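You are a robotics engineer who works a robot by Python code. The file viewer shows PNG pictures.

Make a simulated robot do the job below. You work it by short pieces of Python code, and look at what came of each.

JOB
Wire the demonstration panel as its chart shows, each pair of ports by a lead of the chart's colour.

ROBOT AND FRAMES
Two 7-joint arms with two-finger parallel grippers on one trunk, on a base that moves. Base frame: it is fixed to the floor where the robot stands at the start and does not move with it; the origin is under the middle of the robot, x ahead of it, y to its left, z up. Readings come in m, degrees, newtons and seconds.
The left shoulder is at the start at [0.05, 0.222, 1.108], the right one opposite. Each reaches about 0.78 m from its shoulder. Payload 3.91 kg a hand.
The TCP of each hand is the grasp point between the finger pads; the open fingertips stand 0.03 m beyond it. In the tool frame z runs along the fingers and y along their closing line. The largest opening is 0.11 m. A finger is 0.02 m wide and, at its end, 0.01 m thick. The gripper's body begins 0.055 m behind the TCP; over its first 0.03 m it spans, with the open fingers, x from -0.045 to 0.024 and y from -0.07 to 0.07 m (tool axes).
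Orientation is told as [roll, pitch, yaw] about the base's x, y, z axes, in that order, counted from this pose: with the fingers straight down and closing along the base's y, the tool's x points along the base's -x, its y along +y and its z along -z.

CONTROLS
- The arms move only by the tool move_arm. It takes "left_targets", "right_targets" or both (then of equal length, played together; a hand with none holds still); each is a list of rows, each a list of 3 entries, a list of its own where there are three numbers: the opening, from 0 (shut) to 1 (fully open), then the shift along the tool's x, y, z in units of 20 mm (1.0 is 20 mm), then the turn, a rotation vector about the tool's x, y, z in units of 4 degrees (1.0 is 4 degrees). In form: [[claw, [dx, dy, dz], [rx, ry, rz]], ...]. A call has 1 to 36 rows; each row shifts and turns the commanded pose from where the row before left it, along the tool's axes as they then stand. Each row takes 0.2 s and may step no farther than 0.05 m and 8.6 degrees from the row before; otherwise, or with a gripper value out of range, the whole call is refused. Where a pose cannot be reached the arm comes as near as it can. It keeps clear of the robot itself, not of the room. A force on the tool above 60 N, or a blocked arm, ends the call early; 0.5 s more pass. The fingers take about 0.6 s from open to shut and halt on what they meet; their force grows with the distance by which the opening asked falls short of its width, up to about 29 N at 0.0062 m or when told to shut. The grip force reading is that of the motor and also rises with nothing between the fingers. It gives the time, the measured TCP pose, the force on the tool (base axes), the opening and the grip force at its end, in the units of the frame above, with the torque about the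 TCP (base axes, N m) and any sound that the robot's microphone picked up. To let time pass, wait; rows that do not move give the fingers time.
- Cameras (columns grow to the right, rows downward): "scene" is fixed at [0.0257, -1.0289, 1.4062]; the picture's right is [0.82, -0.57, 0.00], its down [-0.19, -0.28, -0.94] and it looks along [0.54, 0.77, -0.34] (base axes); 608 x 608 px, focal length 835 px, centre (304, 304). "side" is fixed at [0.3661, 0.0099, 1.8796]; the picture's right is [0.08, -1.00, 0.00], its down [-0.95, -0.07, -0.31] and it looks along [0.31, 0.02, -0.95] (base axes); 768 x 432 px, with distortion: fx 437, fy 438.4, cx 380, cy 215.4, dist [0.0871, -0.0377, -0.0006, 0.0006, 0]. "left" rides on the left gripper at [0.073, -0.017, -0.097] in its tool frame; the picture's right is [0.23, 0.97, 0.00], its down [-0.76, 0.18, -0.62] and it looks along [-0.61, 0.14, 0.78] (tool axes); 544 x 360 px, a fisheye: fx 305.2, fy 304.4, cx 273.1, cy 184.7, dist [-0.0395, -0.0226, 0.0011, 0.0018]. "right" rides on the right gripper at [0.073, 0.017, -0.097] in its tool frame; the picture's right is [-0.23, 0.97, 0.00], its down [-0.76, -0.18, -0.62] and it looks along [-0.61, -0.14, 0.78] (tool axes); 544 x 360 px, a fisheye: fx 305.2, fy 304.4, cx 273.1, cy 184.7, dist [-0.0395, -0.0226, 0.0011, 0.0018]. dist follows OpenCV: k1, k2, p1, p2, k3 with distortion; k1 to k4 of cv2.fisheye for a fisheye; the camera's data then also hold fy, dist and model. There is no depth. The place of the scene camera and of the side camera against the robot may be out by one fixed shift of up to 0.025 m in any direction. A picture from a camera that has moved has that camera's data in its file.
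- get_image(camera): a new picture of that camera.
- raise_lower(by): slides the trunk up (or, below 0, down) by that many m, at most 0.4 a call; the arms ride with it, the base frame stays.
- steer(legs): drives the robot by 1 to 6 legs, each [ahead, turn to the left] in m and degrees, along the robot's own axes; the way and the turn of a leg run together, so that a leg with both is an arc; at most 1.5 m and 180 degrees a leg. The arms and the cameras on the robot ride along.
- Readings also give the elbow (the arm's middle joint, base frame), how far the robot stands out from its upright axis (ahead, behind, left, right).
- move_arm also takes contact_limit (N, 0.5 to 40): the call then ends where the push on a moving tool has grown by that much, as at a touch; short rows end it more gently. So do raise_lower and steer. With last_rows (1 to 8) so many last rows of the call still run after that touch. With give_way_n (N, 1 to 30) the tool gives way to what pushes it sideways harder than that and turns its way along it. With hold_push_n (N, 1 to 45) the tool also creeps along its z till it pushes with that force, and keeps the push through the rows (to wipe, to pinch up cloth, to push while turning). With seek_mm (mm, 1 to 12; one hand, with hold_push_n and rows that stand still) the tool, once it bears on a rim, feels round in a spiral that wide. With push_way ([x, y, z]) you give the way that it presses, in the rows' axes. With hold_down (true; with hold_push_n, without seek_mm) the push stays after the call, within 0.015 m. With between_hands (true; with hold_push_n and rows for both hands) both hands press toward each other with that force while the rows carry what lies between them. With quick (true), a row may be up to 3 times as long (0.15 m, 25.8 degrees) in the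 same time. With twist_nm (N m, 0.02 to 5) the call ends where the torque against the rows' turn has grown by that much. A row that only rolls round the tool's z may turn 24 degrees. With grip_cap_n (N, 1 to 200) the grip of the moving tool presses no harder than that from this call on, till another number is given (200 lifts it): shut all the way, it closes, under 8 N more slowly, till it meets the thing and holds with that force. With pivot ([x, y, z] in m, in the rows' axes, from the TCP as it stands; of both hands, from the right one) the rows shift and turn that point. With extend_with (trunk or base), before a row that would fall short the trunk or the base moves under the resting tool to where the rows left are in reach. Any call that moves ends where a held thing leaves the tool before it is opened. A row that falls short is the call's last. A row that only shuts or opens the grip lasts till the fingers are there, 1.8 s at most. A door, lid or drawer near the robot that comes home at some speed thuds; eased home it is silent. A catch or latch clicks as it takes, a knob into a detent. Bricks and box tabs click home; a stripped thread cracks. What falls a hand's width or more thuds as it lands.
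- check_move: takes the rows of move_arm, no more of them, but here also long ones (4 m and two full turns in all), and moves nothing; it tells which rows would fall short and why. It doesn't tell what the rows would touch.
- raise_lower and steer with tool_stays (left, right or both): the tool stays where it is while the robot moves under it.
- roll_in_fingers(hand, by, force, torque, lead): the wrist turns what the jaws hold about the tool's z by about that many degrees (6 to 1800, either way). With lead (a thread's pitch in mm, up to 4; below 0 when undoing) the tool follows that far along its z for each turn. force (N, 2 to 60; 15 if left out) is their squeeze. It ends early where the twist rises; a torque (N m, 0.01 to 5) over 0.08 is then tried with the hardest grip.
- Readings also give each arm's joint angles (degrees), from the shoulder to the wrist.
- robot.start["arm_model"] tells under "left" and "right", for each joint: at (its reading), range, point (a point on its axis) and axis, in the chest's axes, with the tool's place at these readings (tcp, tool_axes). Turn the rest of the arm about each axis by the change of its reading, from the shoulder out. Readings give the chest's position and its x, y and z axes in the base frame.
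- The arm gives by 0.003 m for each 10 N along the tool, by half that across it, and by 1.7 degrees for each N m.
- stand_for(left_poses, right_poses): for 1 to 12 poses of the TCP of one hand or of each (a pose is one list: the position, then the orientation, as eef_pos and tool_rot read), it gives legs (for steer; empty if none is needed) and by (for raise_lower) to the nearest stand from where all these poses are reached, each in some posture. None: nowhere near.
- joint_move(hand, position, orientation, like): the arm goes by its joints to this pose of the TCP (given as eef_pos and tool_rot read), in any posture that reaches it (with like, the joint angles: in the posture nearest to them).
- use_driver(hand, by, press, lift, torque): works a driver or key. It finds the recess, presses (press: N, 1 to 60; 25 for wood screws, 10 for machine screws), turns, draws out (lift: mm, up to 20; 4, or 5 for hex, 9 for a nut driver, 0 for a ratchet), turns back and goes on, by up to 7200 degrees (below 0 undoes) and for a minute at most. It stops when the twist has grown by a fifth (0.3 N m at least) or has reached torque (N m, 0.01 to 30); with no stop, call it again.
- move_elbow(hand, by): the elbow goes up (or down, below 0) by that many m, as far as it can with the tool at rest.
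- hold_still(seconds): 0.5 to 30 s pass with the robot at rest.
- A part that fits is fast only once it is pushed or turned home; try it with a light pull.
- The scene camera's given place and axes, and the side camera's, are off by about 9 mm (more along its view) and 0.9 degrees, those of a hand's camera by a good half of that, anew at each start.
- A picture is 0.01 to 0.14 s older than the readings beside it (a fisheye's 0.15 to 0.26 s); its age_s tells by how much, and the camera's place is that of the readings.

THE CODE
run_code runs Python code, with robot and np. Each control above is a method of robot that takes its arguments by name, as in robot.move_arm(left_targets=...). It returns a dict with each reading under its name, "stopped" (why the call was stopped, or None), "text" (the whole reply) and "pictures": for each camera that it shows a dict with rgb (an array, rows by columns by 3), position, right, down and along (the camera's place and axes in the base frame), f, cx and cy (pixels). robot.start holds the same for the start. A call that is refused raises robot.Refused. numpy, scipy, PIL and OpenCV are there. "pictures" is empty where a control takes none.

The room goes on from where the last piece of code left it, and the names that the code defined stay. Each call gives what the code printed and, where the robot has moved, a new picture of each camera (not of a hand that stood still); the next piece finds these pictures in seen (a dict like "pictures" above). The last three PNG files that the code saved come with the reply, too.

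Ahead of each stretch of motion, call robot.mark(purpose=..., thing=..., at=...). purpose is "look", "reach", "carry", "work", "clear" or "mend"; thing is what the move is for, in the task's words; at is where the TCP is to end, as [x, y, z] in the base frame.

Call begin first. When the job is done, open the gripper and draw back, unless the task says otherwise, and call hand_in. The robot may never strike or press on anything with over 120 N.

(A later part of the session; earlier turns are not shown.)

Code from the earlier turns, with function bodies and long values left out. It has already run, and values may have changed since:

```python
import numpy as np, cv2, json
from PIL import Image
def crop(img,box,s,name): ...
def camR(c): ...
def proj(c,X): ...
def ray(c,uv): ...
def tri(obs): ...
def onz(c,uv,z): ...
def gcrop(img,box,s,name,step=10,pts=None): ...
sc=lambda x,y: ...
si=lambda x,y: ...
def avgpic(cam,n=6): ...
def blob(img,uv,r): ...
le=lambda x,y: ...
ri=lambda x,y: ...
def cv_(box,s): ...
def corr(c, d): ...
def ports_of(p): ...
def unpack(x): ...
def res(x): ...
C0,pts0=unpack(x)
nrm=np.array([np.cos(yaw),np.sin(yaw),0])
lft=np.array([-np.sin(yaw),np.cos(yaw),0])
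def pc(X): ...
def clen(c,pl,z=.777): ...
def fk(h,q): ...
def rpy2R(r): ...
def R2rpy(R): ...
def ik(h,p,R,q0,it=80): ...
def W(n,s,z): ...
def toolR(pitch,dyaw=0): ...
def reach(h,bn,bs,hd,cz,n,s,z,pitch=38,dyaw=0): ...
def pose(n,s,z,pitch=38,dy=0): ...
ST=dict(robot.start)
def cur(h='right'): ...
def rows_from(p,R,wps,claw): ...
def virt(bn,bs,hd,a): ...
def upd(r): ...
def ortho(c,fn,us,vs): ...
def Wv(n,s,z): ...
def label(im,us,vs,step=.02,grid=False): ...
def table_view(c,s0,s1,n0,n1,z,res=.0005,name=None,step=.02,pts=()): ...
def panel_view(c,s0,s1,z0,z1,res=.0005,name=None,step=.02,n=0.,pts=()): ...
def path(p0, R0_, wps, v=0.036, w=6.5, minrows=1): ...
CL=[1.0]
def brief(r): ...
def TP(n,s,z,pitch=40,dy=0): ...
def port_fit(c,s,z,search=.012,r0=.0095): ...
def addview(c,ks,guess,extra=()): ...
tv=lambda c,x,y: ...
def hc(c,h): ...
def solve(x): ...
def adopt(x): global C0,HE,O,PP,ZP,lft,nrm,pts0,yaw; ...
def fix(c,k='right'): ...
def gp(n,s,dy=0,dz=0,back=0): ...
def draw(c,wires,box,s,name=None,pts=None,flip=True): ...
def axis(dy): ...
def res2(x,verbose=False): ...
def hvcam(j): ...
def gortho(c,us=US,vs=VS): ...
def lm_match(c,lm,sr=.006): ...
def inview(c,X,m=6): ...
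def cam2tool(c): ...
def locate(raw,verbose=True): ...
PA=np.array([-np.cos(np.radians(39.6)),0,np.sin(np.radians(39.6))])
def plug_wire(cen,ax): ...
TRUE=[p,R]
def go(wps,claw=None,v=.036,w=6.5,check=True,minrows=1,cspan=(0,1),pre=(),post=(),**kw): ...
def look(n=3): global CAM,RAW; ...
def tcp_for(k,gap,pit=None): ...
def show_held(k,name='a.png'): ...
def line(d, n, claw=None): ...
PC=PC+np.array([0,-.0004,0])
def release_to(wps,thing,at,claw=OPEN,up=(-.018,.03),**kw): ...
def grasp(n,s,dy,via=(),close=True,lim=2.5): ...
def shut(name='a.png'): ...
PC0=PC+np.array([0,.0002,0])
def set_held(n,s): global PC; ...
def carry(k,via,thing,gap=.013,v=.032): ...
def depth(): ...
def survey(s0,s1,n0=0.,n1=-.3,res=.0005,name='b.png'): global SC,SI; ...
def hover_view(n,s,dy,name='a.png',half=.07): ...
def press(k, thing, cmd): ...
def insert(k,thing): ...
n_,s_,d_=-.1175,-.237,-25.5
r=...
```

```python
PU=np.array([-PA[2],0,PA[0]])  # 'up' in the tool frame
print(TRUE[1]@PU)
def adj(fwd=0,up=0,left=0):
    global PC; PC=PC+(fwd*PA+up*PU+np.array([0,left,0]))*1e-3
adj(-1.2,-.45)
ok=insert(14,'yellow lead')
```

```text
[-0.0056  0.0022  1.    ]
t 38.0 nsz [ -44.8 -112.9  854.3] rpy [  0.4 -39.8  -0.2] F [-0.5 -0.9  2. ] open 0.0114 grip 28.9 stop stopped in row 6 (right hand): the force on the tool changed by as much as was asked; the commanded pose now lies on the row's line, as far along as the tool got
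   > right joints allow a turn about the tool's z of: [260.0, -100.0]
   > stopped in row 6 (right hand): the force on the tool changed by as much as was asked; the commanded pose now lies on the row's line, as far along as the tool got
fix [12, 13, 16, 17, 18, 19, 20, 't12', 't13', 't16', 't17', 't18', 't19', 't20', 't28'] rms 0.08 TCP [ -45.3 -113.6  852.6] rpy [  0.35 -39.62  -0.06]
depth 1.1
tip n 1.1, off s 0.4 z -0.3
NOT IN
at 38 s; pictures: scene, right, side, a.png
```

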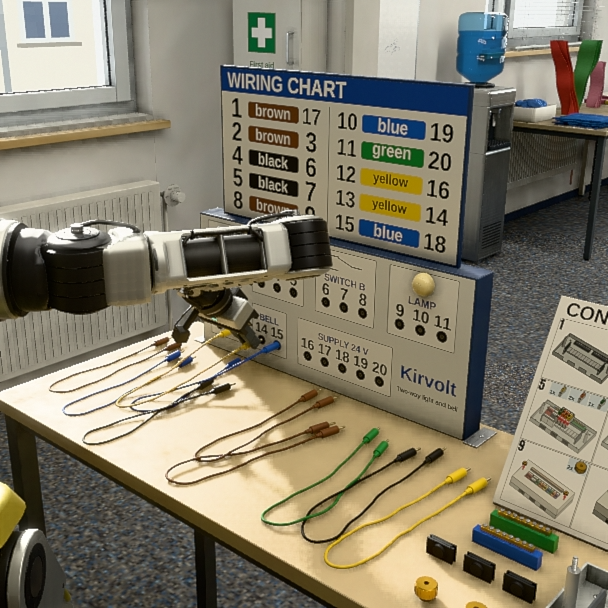

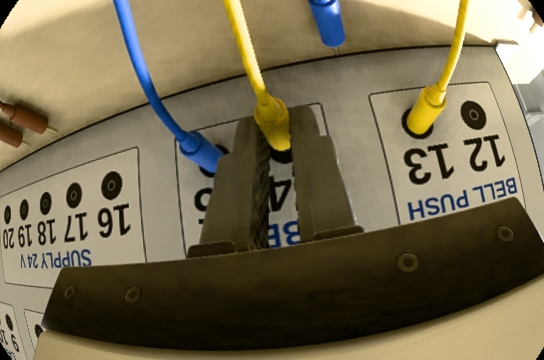

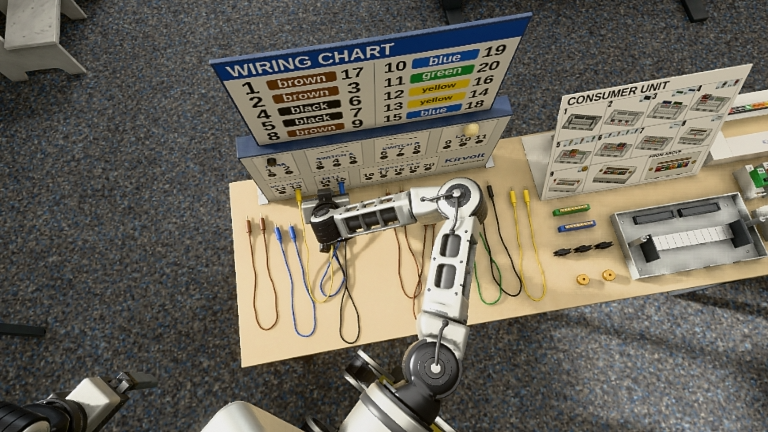

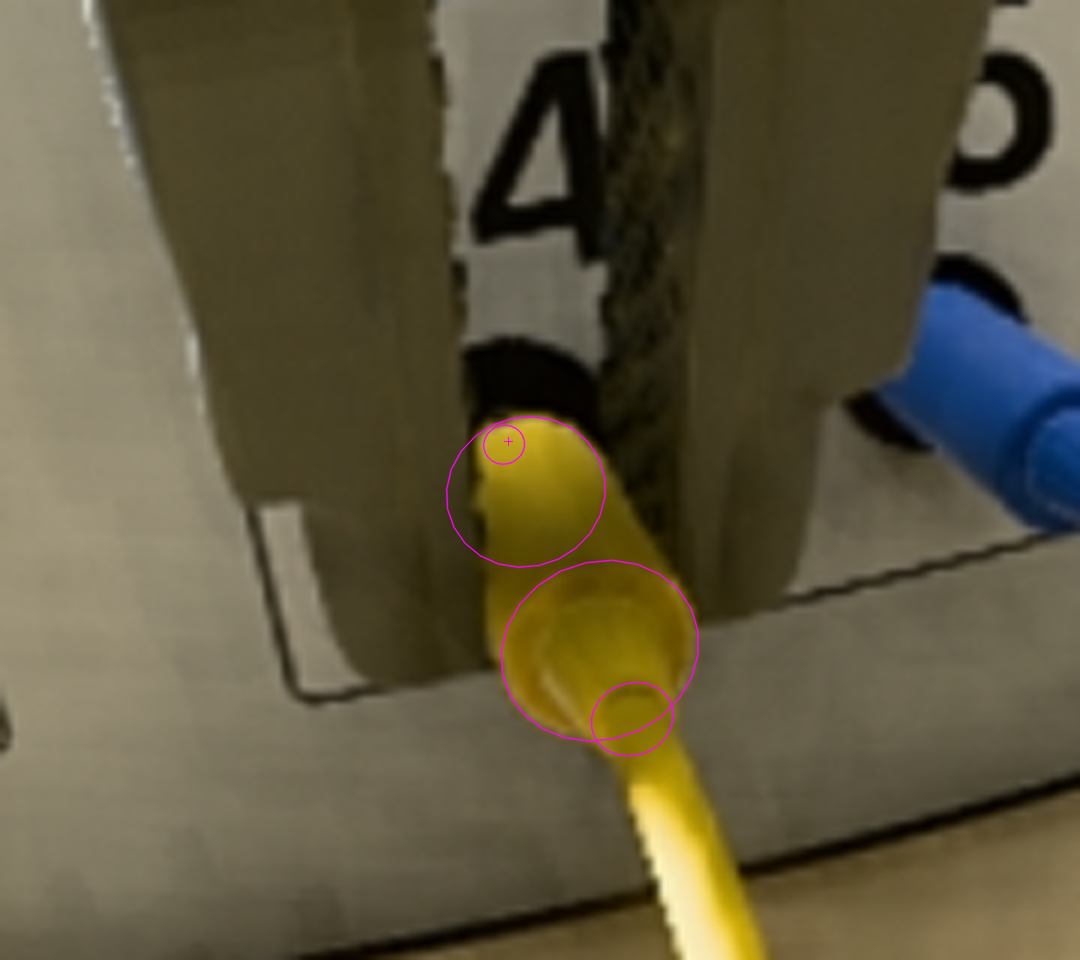

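```python
rows=line(nrm*.001+np.array([0,0,.0007])-lft*.0003,1)+line(nrm*.008,3)
r=upd(robot.move_arm(right_targets=rows,contact_limit=10)); brief(r); look(2); d=depth(); show_held(14)
F=np.array(ST['right_contact_force'])@nrm
if d>.004: ok=press(14,'yellow lead',d-F/2600)
```

```text
t 39.0 nsz [ -38.2 -113.   855.1] rpy [  0.4 -39.4   0.2] F [-3.4  1.4  2.9] open 0.0114 grip 29.1 stop None
   > right joints allow a turn about the tool's z of: [260.0, -100.0]
fix [12, 13, 16, 17, 18, 19, 20, 't12', 't13', 't16', 't17', 't18', 't19', 't28'] rms 0.09 TCP [ -40.3 -114.1  853.1] rpy [  0.4  -39.27   0.22]
tip n 5.9, off s 0.2 z -0.1
t 40.6 nsz [ -32.1 -111.7  854.8] rpy [  0.  -39.2  -0. ] F [-4.8 -0.8  2.2] open 0.0114 grip 29.5 stop None
   > right joints allow a turn about the tool's z of: [260.0, -100.0]
   > heard: snap
fix [12, 13, 15, 16, 17, 18, 19, 't12', 't13', 't16', 't17', 't18', 't19', 't28'] rms 0.13 TCP [ -31.5 -113.7  852.9] rpy [  0.14 -38.98   0.12]
tip n 14.6, off s 0.3 z -0.5
SEATED pull -4.8 N
at 41 s; pictures: scene, right, side, a.png
```

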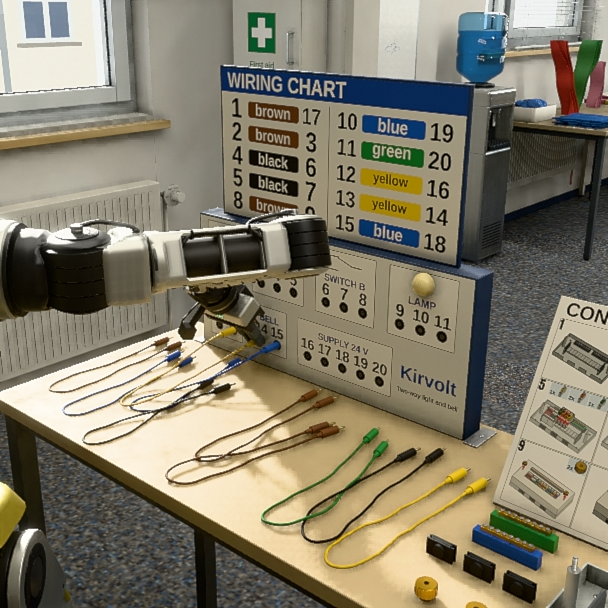

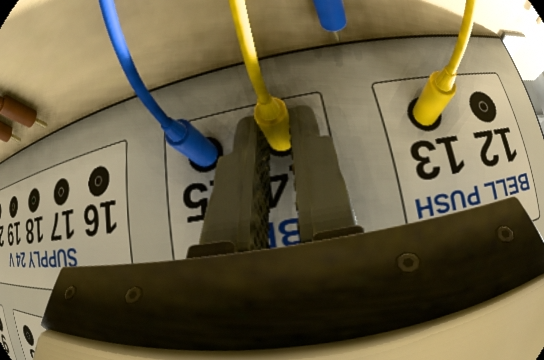

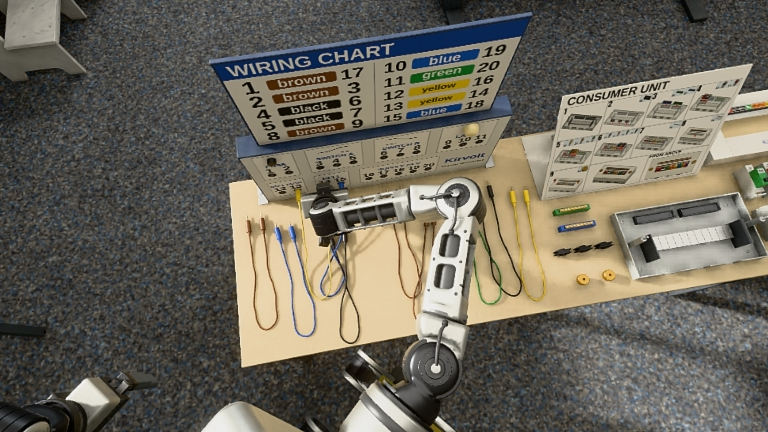

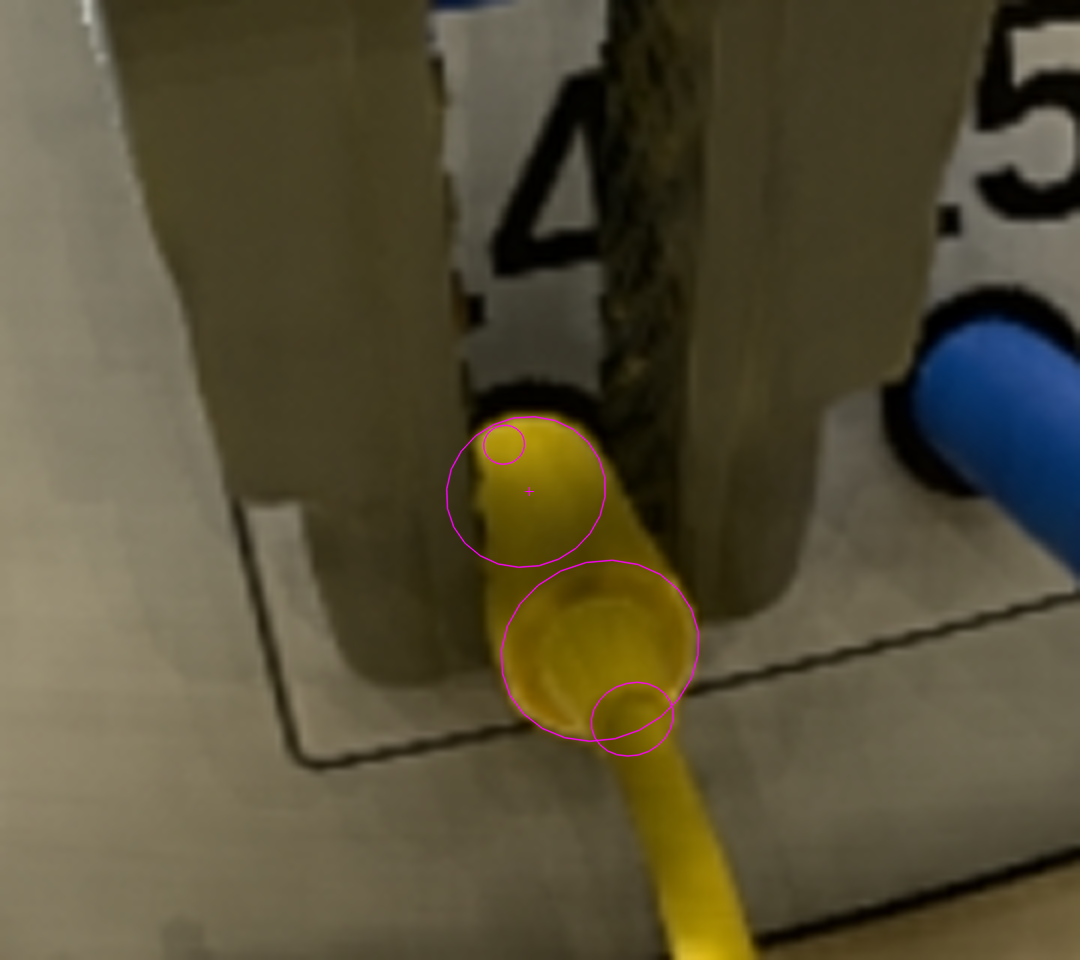

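```python
r=upd(robot.move_arm(right_targets=line(-nrm*.003,1))); brief(r); look(); show_held(14,None)
def press(k,thing,cmd):
    push=.0225-cmd; n=max(2,int(round(push/.004)))
    rows=line(nrm*push,n)+line(0*nrm,1)+line(-nrm*.0094,2)
    r=upd(robot.move_arm(right_targets=rows)); brief(r); look(); show_held(k)
    F=np.array(ST['right_contact_force'])@nrm
    ok=('snap' in r['text']) and depth()>.0125
    print('SEATED' if ok else 'CHECK','pull %.1f N'%F); return ok
def insert(k,thing):
    robot.mark(purpose='work',thing=thing+' into port %d'%k,at=list(map(float,tcp_for(k,-.014)[0])))
    up=np.array([0,0,.0002]); a=tcp_for(k,.007); b=tcp_for(k,-.010)
    r=go([(a[0]+up,a[1]),(b[0]+up,b[1])],v=.0055,contact_limit=10)
    look(2); d=depth(); print('depth %.1f'%(d*1e3))
    if d<.0035: show_held(k); print('NOT IN'); return False
    return press(k,thing,d if r['stopped'] else .010)
survey(-.40,-.76,0.04,-.38)
X,e=tri([(C0['scene'],np.array([493.,503.])),(C0['side'],np.array([541.,199.]))]); print(pc(X),e)
X,e=tri([(C0['scene'],np.array([562.,296.])),(C0['side'],np.array([562.5,95.]))]); print(pc(X),e)
X,e=tri([(C0['scene'],np.array([423.,285.])),(C0['side'],np.array([471.,129.]))]); print('lamp',pc(X),e)
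X,e=tri([(C0['scene'],np.array([220.,233.])),(C0['side'],np.array([271.,162.]))]); print('fuse',pc(X),e)
```

```text
t 41.1 nsz [ -32.4 -111.7  854.5] rpy [  0.2 -39.7  -0.1] F [1.5 1.8 1.4] open 0.0114 grip 28.6 stop None
   > right joints allow a turn about the tool's z of: [260.0, -100.0]
fix [12, 13, 15, 16, 17, 18, 19, 't12', 't13', 't16', 't17', 't18', 't19', 't28'] rms 0.14 TCP [ -31.7 -113.6  852.5] rpy [  0.14 -39.5   -0.03]
tip n 14.6, off s 0.3 z -0.4
[[-0.122  -0.6738  0.7788]] [array([ 1.3, -0.6]), array([-0.4,  0.6])]
[[ 0.0284 -0.6716  1.0404]] [array([ 0.1, -0.1]), array([-0.1,  0.1])]
lamp [[-0.0042 -0.4637  1.0172]] [array([ 0.1, -0.1]), array([-0.1,  0.1])]
fuse [[-0.0064 -0.0162  1.0174]] [array([-0.,  0.]), array([ 0., -0.])]
at 41 s; pictures: scene, side, b.png
```

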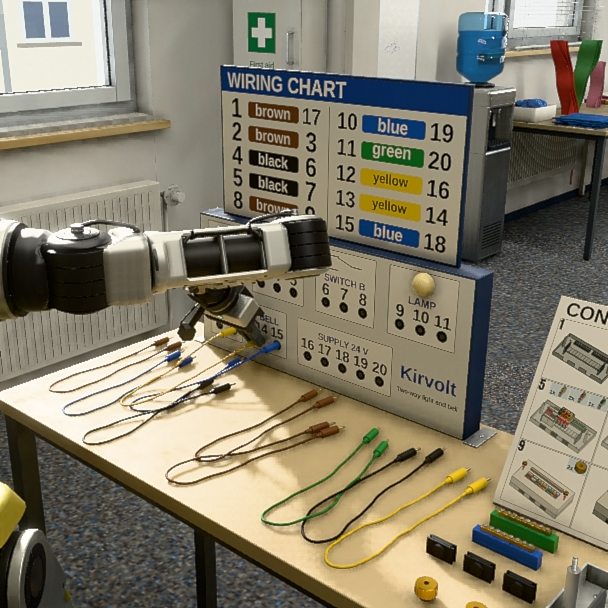

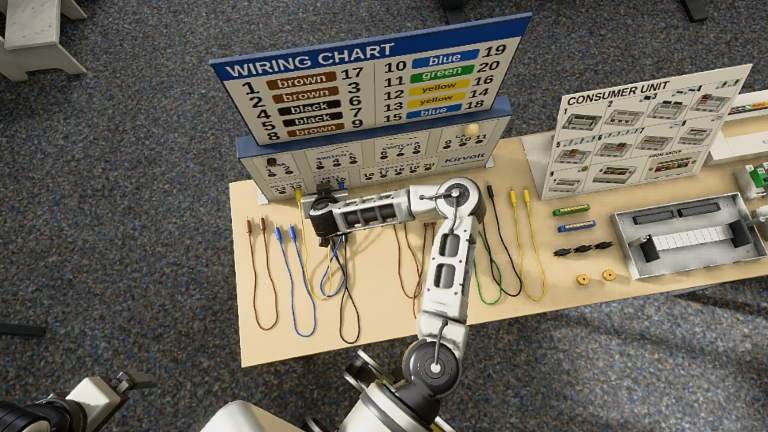

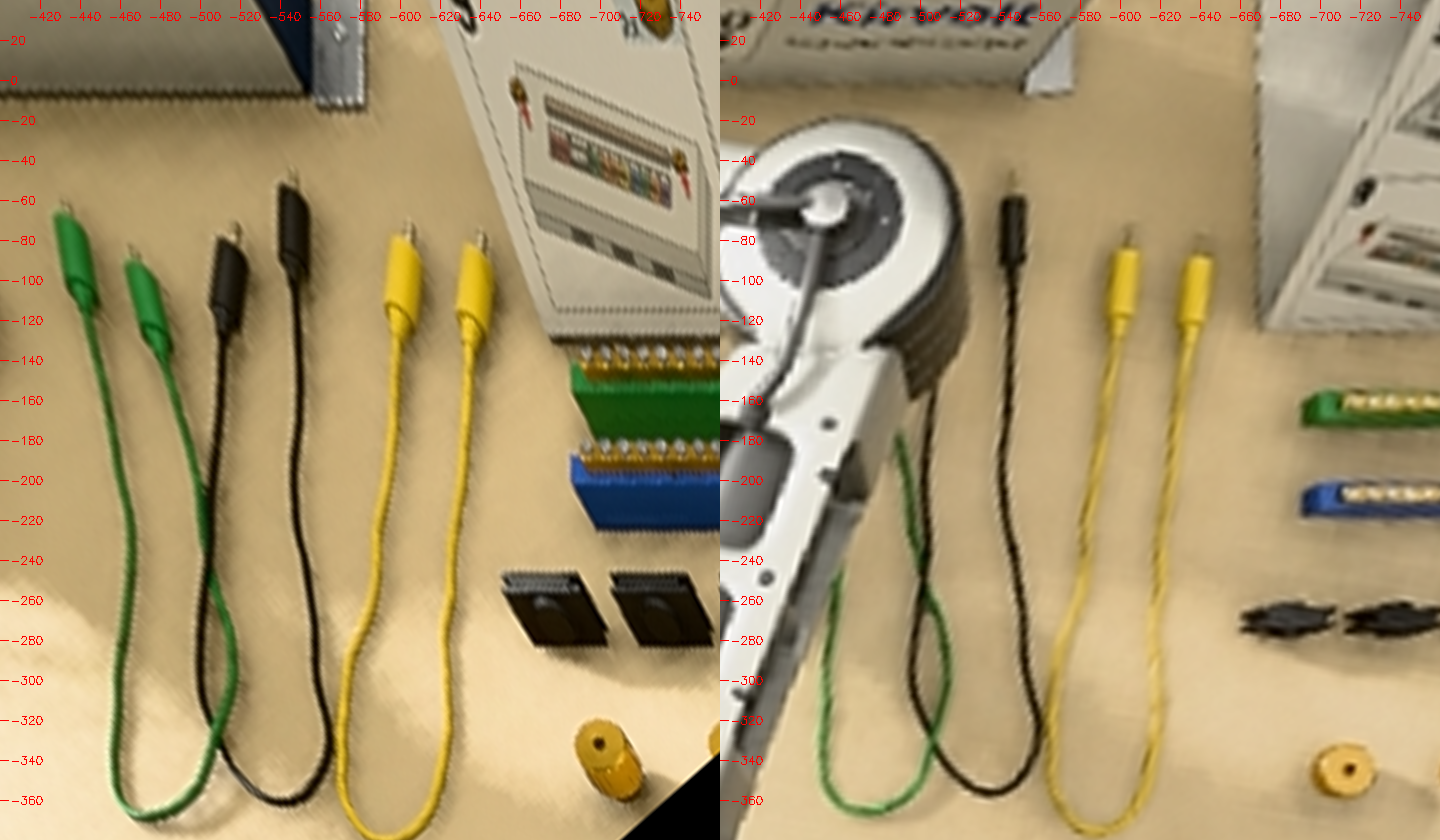

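```python
n_,s_,d_=-.1017,-.6009,-4.5
r=release_to([TP(-.09,-.2,.895,40,0),TP(-.125,-.52,.875,40,-3),gp(n_,s_,d_,dz=.026,back=.008)],'yellow lead for 12-16, first plug',gp(n_,s_,d_)[0],v=.042)
print(ST['right_joint angles'],pc(np.array(ST['right_elbow'])))
look(); hover_view(n_,s_,d_); survey(.14,-.34,0,-.4,res=.0006)
```

```text
t 45.2 nsz [-129.  -597.8  834.2] rpy [ -0.2 -40.1  -4.2] F [-0.1 -0.4 -0.8] open 0.0262 grip 0.2 stop None
   > right joints allow a turn about the tool's z of: [320.0, -80.0]
[51.6, 128.3, -115.5, 97.0, -104.3, -6.8, -141.8] [[-0.4178 -0.5363  1.2106]]
fix [20] rms 0.02 TCP [-131.  -599.6  833.2] rpy [ -0.24 -39.95  -4.22]
at 45 s; pictures: scene, right, side, a.png, b.png
```

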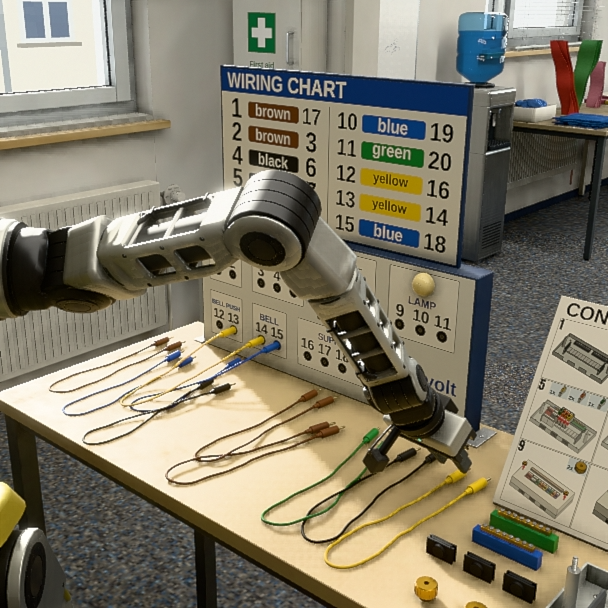

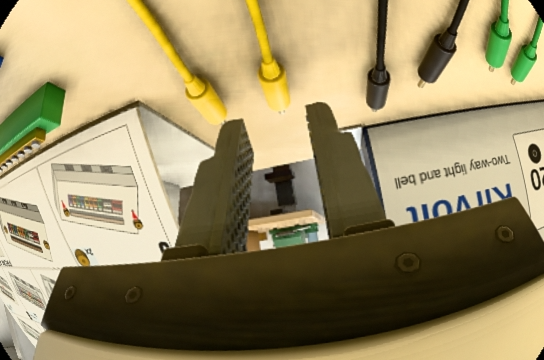

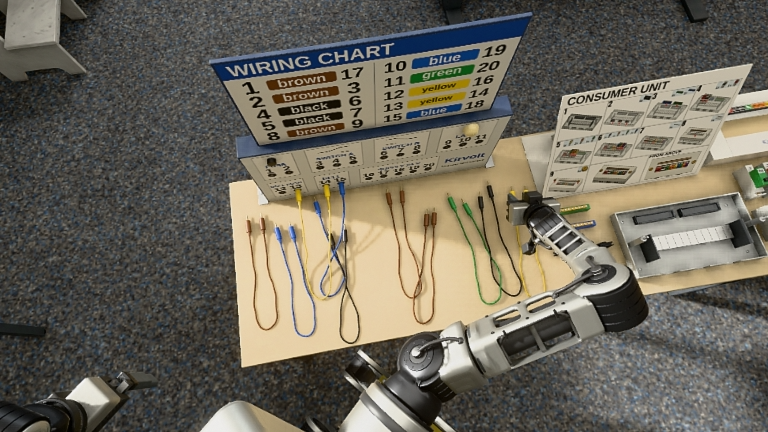

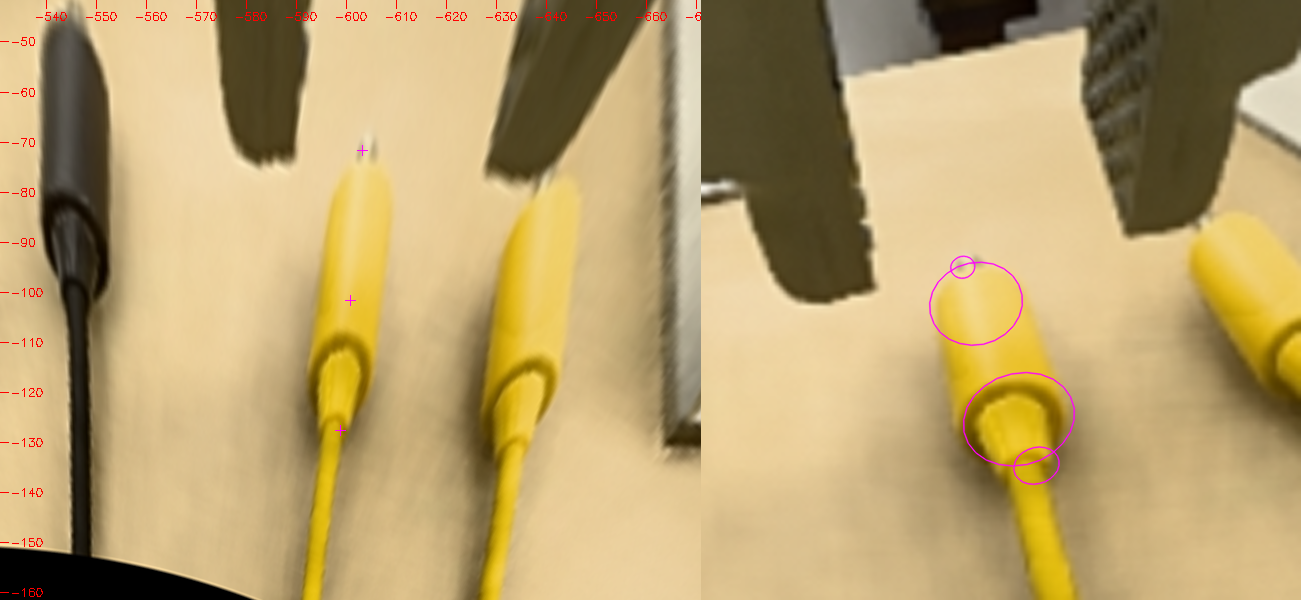

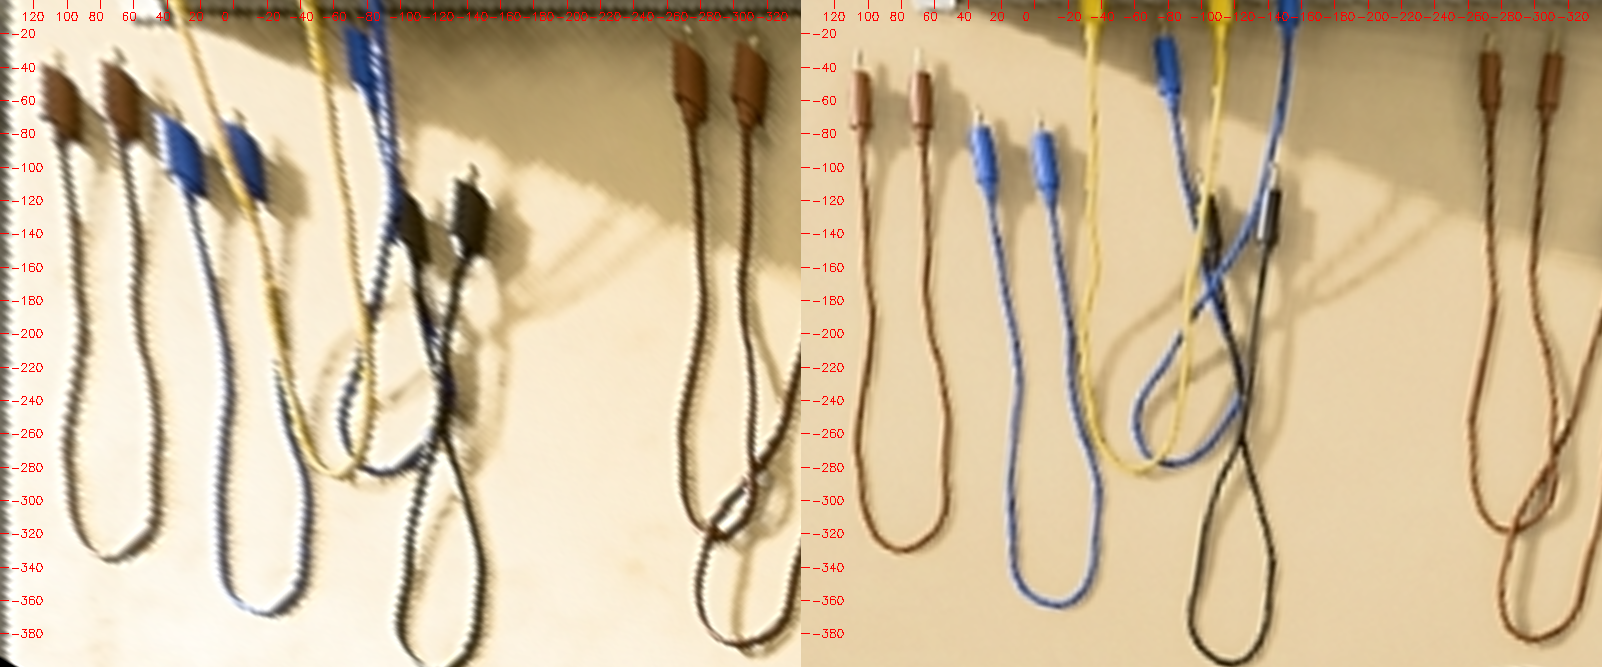

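```python
n_,s_,d_=-.1013,-.6007,-6
via=[TP(-.14,-.595,.95,39.6,-4),TP(-.14,-.52,1.04,39.6,0),TP(-.125,-.38,1.02,39.6,0),TP(-.085,-.255,.905,39.6,0)]
p,R=TRUE; print(robot.check_move(right_targets=rows_from(p,R,path(p,R,via+[tcp_for(16,.013)],.04),0))['text'])
if grasp(n_,s_,d_):
    set_held(n_,s_)
```

```text
right hand would fall short: row 7, 8, 9, 10, 11, 12, 13, 14, 15, 16, 17, 18 (row 7: joint 1, 2 at its end (1 is at the shoulder); short by 0.015 m and 0.0 degrees; another posture of the arm reaches the last pose; with extend_with the robot looks for a place from which the rows are in reach)
t 47.4 nsz [-117.6 -596.4  808.2] rpy [  0.2 -40.1  -6.4] F [0.1 0.4 0. ] open 0.0262 grip 0.2 stop stopped in row 8 (right hand): the force on the tool changed by as much as was asked; the commanded pose now lies on the row's line, as far along as the tool got
   > right joints allow a turn about the tool's z of: [350.0, -80.0]
   > stopped in row 8 (right hand): the force on the tool changed by as much as was asked; the commanded pose now lies on the row's line, as far along as the tool got
no landmarks
t 48.0 nsz [-117.6 -596.5  808.3] rpy [  0.1 -40.1  -6.4] F [-0.8 -0.5 -0.2] open 0.0112 grip 29.6 stop None
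   > right joints allow a turn about the tool's z of: [350.0, -80.0]
no landmarks
plug ahead by -1.7 mm
at 48 s; pictures: scene, right, side, a.png
```

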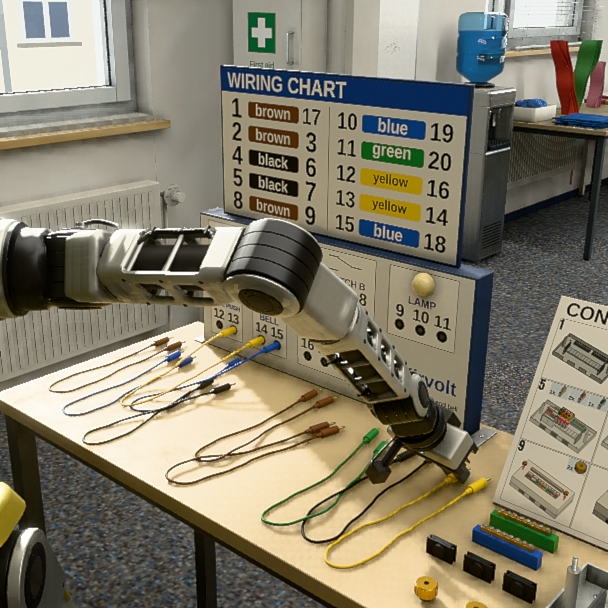

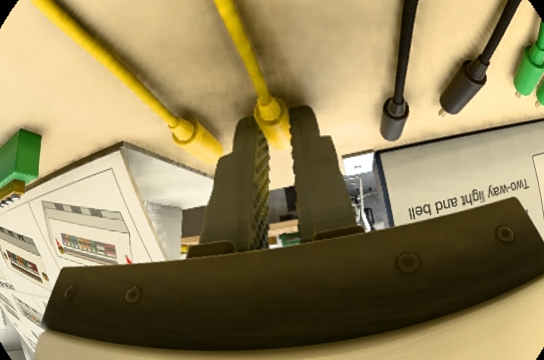

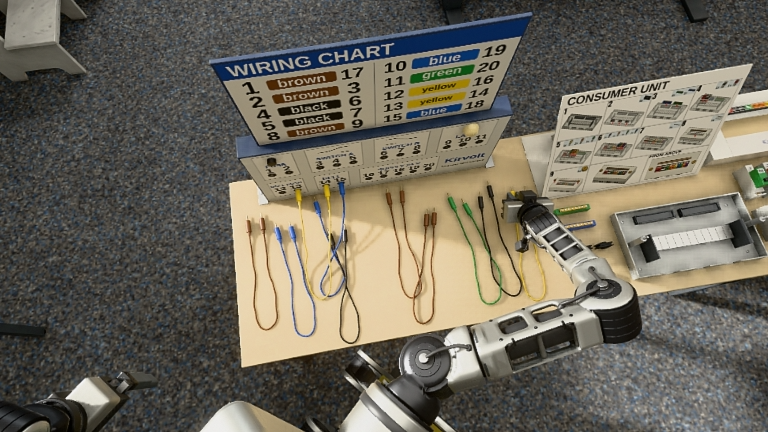

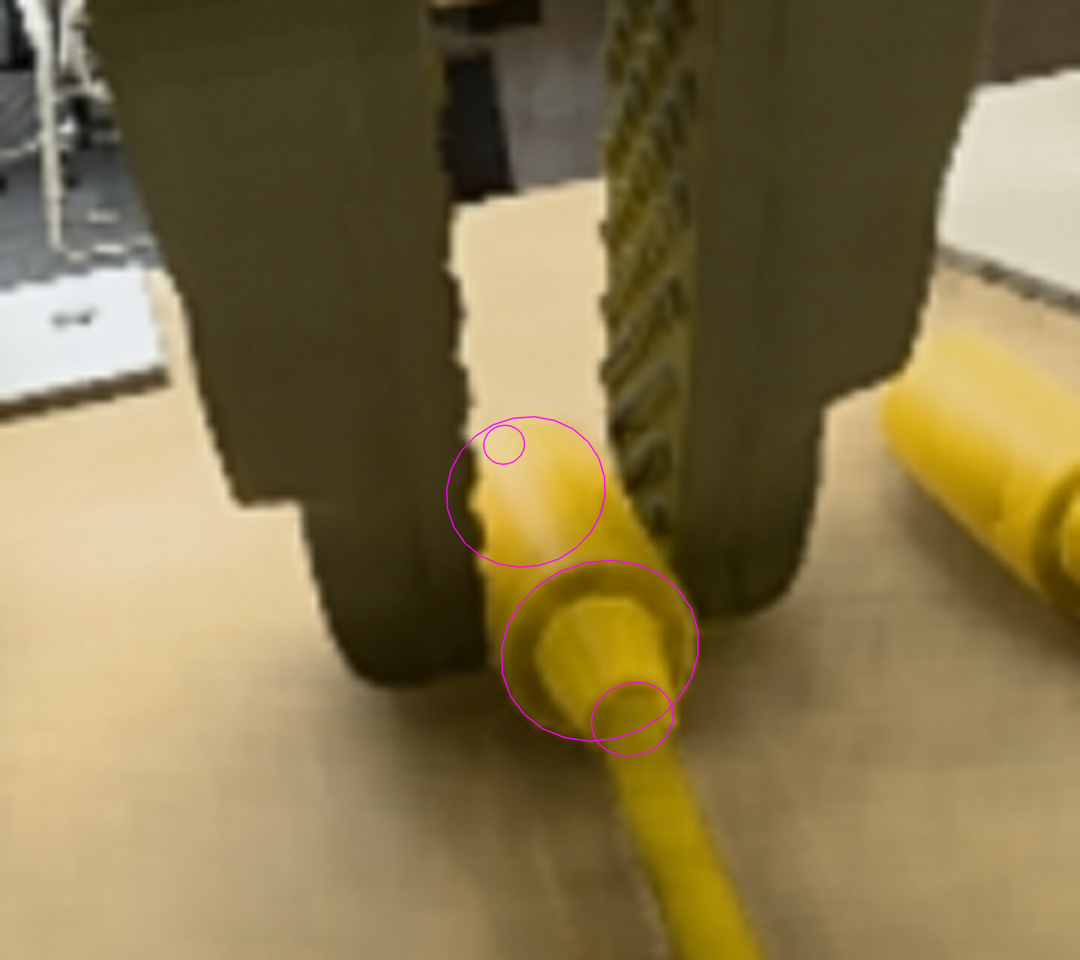

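```python
print(ST['right_joint angles'],pc(np.array(ST['right_elbow'])))
PC=PC0-.0017*PA-.0002*PU
def dry(wps,v=.036):
    p,R=TRUE; return robot.check_move(right_targets=rows_from(p,R,path(p,R,wps,v),CL[0]))['text'][:150]
for n1,z1,pt in [(-.14,1.0,39.6),(-.10,1.02,39.6),(-.14,.97,39.6),(-.12,1.03,55),(-.14,1.04,60),(-.09,.99,50)]:
    via=[TP(-.13,-.595,.93,(pt+39.6)/2,-4),TP(n1,-.52,z1,pt,0),TP(n1+.01,-.38,z1-.015,pt,0),TP(-.085,-.255,.9,42,0)]
    print(n1,z1,pt,dry(via+[tcp_for(16,.013)]))
```

```text
[67.9, 127.9, -120.8, 93.6, -105.1, 2.5, -147.2] [[-0.4304 -0.5505  1.1647]]
-0.14 1.0 39.6 right hand would fall short: row 8, 9, 10, 11, 12, 13, 14, 15, 16, 17, 18 (row 8: joint 1, 2 at its end (1 is at the shoulder); short by 0.021 m and 0
-0.1 1.02 39.6 right hand would fall short: row 8, 9, 10, 11, 12, 13, 14, 15, 16, 17, 18, 19 (row 8: joint 1, 2 at its end (1 is at the shoulder); short by 0.015 m a
-0.14 0.97 39.6 right hand would fall short: row 7, 8, 9, 10, 11, 12, 13, 14, 15 (row 7: joint 2 at its end (1 is at the shoulder); short by 0.008 m and 0.0 degrees; 
-0.12 1.03 55 right hand would fall short: row 9, 10, 11, 12, 13, 14, 15, 16, 17, 18, 19, 20 (row 9: joint 1, 2 at its end (1 is at the shoulder); short by 0.025 m 
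-0.14 1.04 60 right hand would fall short: row 10, 11, 12, 13, 14, 15, 16, 17, 18, 19, 20, 21 (row 10: joint 1, 2 at its end (1 is at the shoulder); short by 0.031 
-0.09 0.99 50 every row is in reach
at 48 s; pictures: scene, side
```

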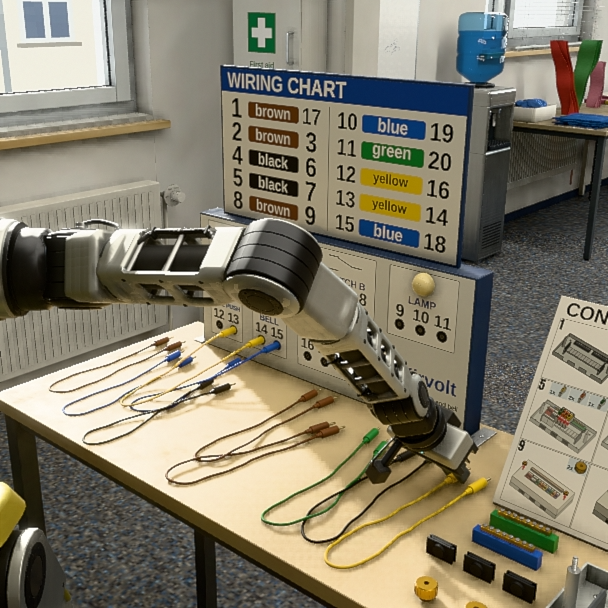

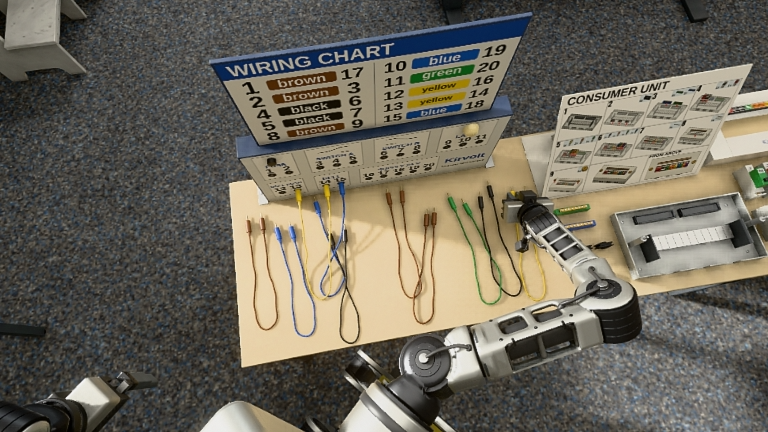

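```python
via=[TP(-.125,-.595,.93,45,-4),TP(-.09,-.52,.99,50,0),TP(-.082,-.38,.975,50,0),TP(-.085,-.255,.9,42,0)]
r=carry(16,via,'yellow lead',v=.036)
print(ST['right_joint angles'],pc(np.array(ST['right_elbow'])))
```

```text
t 52.0 nsz [ -59.8 -226.   853. ] rpy [ -0.1 -39.8   0.2] F [-0.6 -0.7 -0.5] open 0.0112 grip 28.6 stop None
   > right joints allow a turn about the tool's z of: [260.0, -80.0]
fix [13, 14, 15, 18, 19, 20, 't14', 't15', 't18', 't19', 't20', 't29', 't30'] rms 0.14 TCP [ -61.3 -228.   851.5] rpy [  0.01 -39.65   0.25]
tip n -14.9, off s -0.3 z -1.1
[61.7, 92.0, -86.6, 122.6, -146.6, 63.8, -87.6] [[-0.2704 -0.4792  1.1082]]
at 52 s; pictures: scene, right, side, a.png
```

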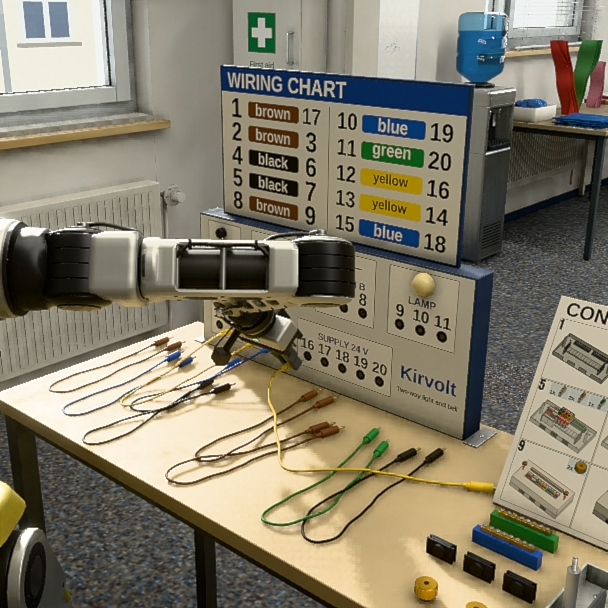

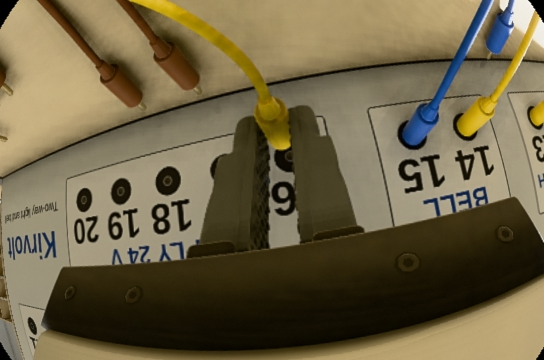

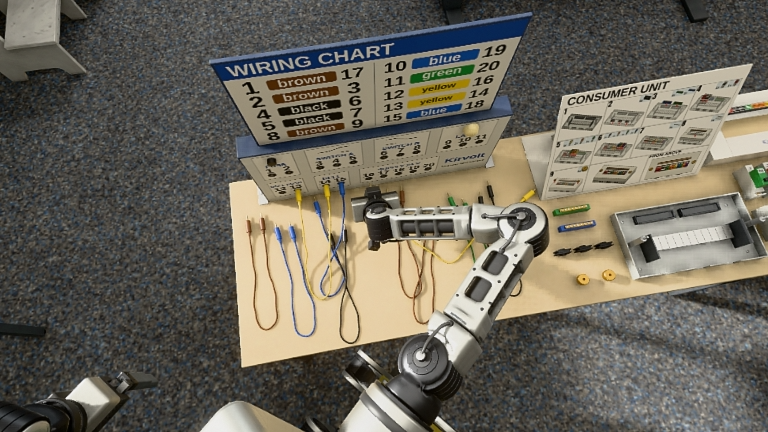

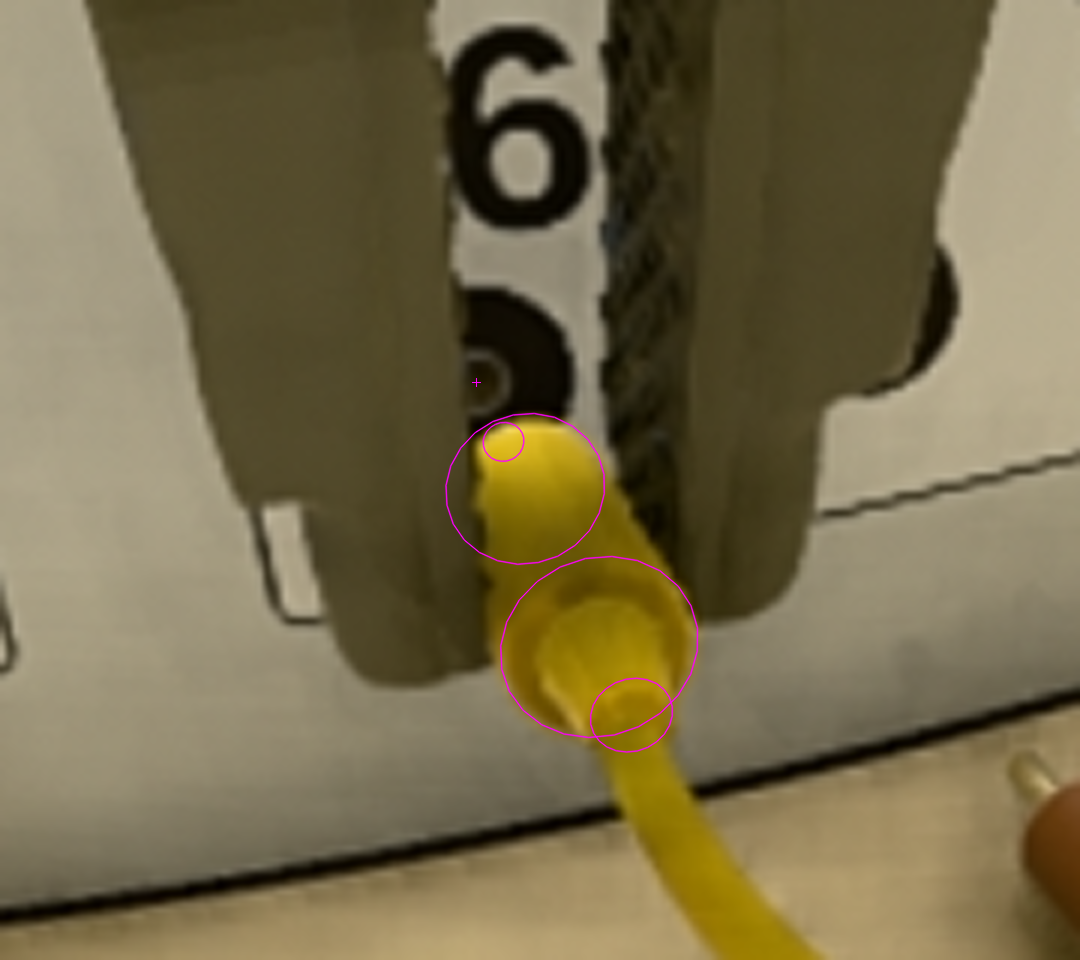

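```python
adj(0,-.35)
ok=insert(16,'yellow lead')
survey(-.46,-.76,0.04,-.26,res=.0004)
```

```text
t 53.6 nsz [ -37.9 -226.7  855.9] rpy [ -0.  -39.9  -0.1] F [-4.8 -1.2  2.5] open 0.0112 grip 28.6 stop None
   > right joints allow a turn about the tool's z of: [260.0, -80.0]
fix [14, 15, 17, 18, 19, 20, 't14', 't15', 't18', 't19', 't20', 't29'] rms 0.14 TCP [ -39.  -227.   853.2] rpy [  0.01 -39.63  -0.15]
depth 7.4
t 55.0 nsz [ -33.  -226.1  855.5] rpy [  0.  -39.8  -0.2] F [-1.2  0.5  2.5] open 0.0112 grip 29.0 stop None
   > right joints allow a turn about the tool's z of: [260.0, -80.0]
   > heard: snap
fix [14, 15, 17, 18, 19, 20, 't14', 't15', 't18', 't19', 't20', 't29'] rms 0.16 TCP [ -31.9 -227.   852.9] rpy [ -0.02 -39.62  -0.15]
tip n 14.5, off s 0.4 z -0.0
SEATED pull -1.2 N
at 55 s; pictures: scene, right, side, a.png, b.png
```

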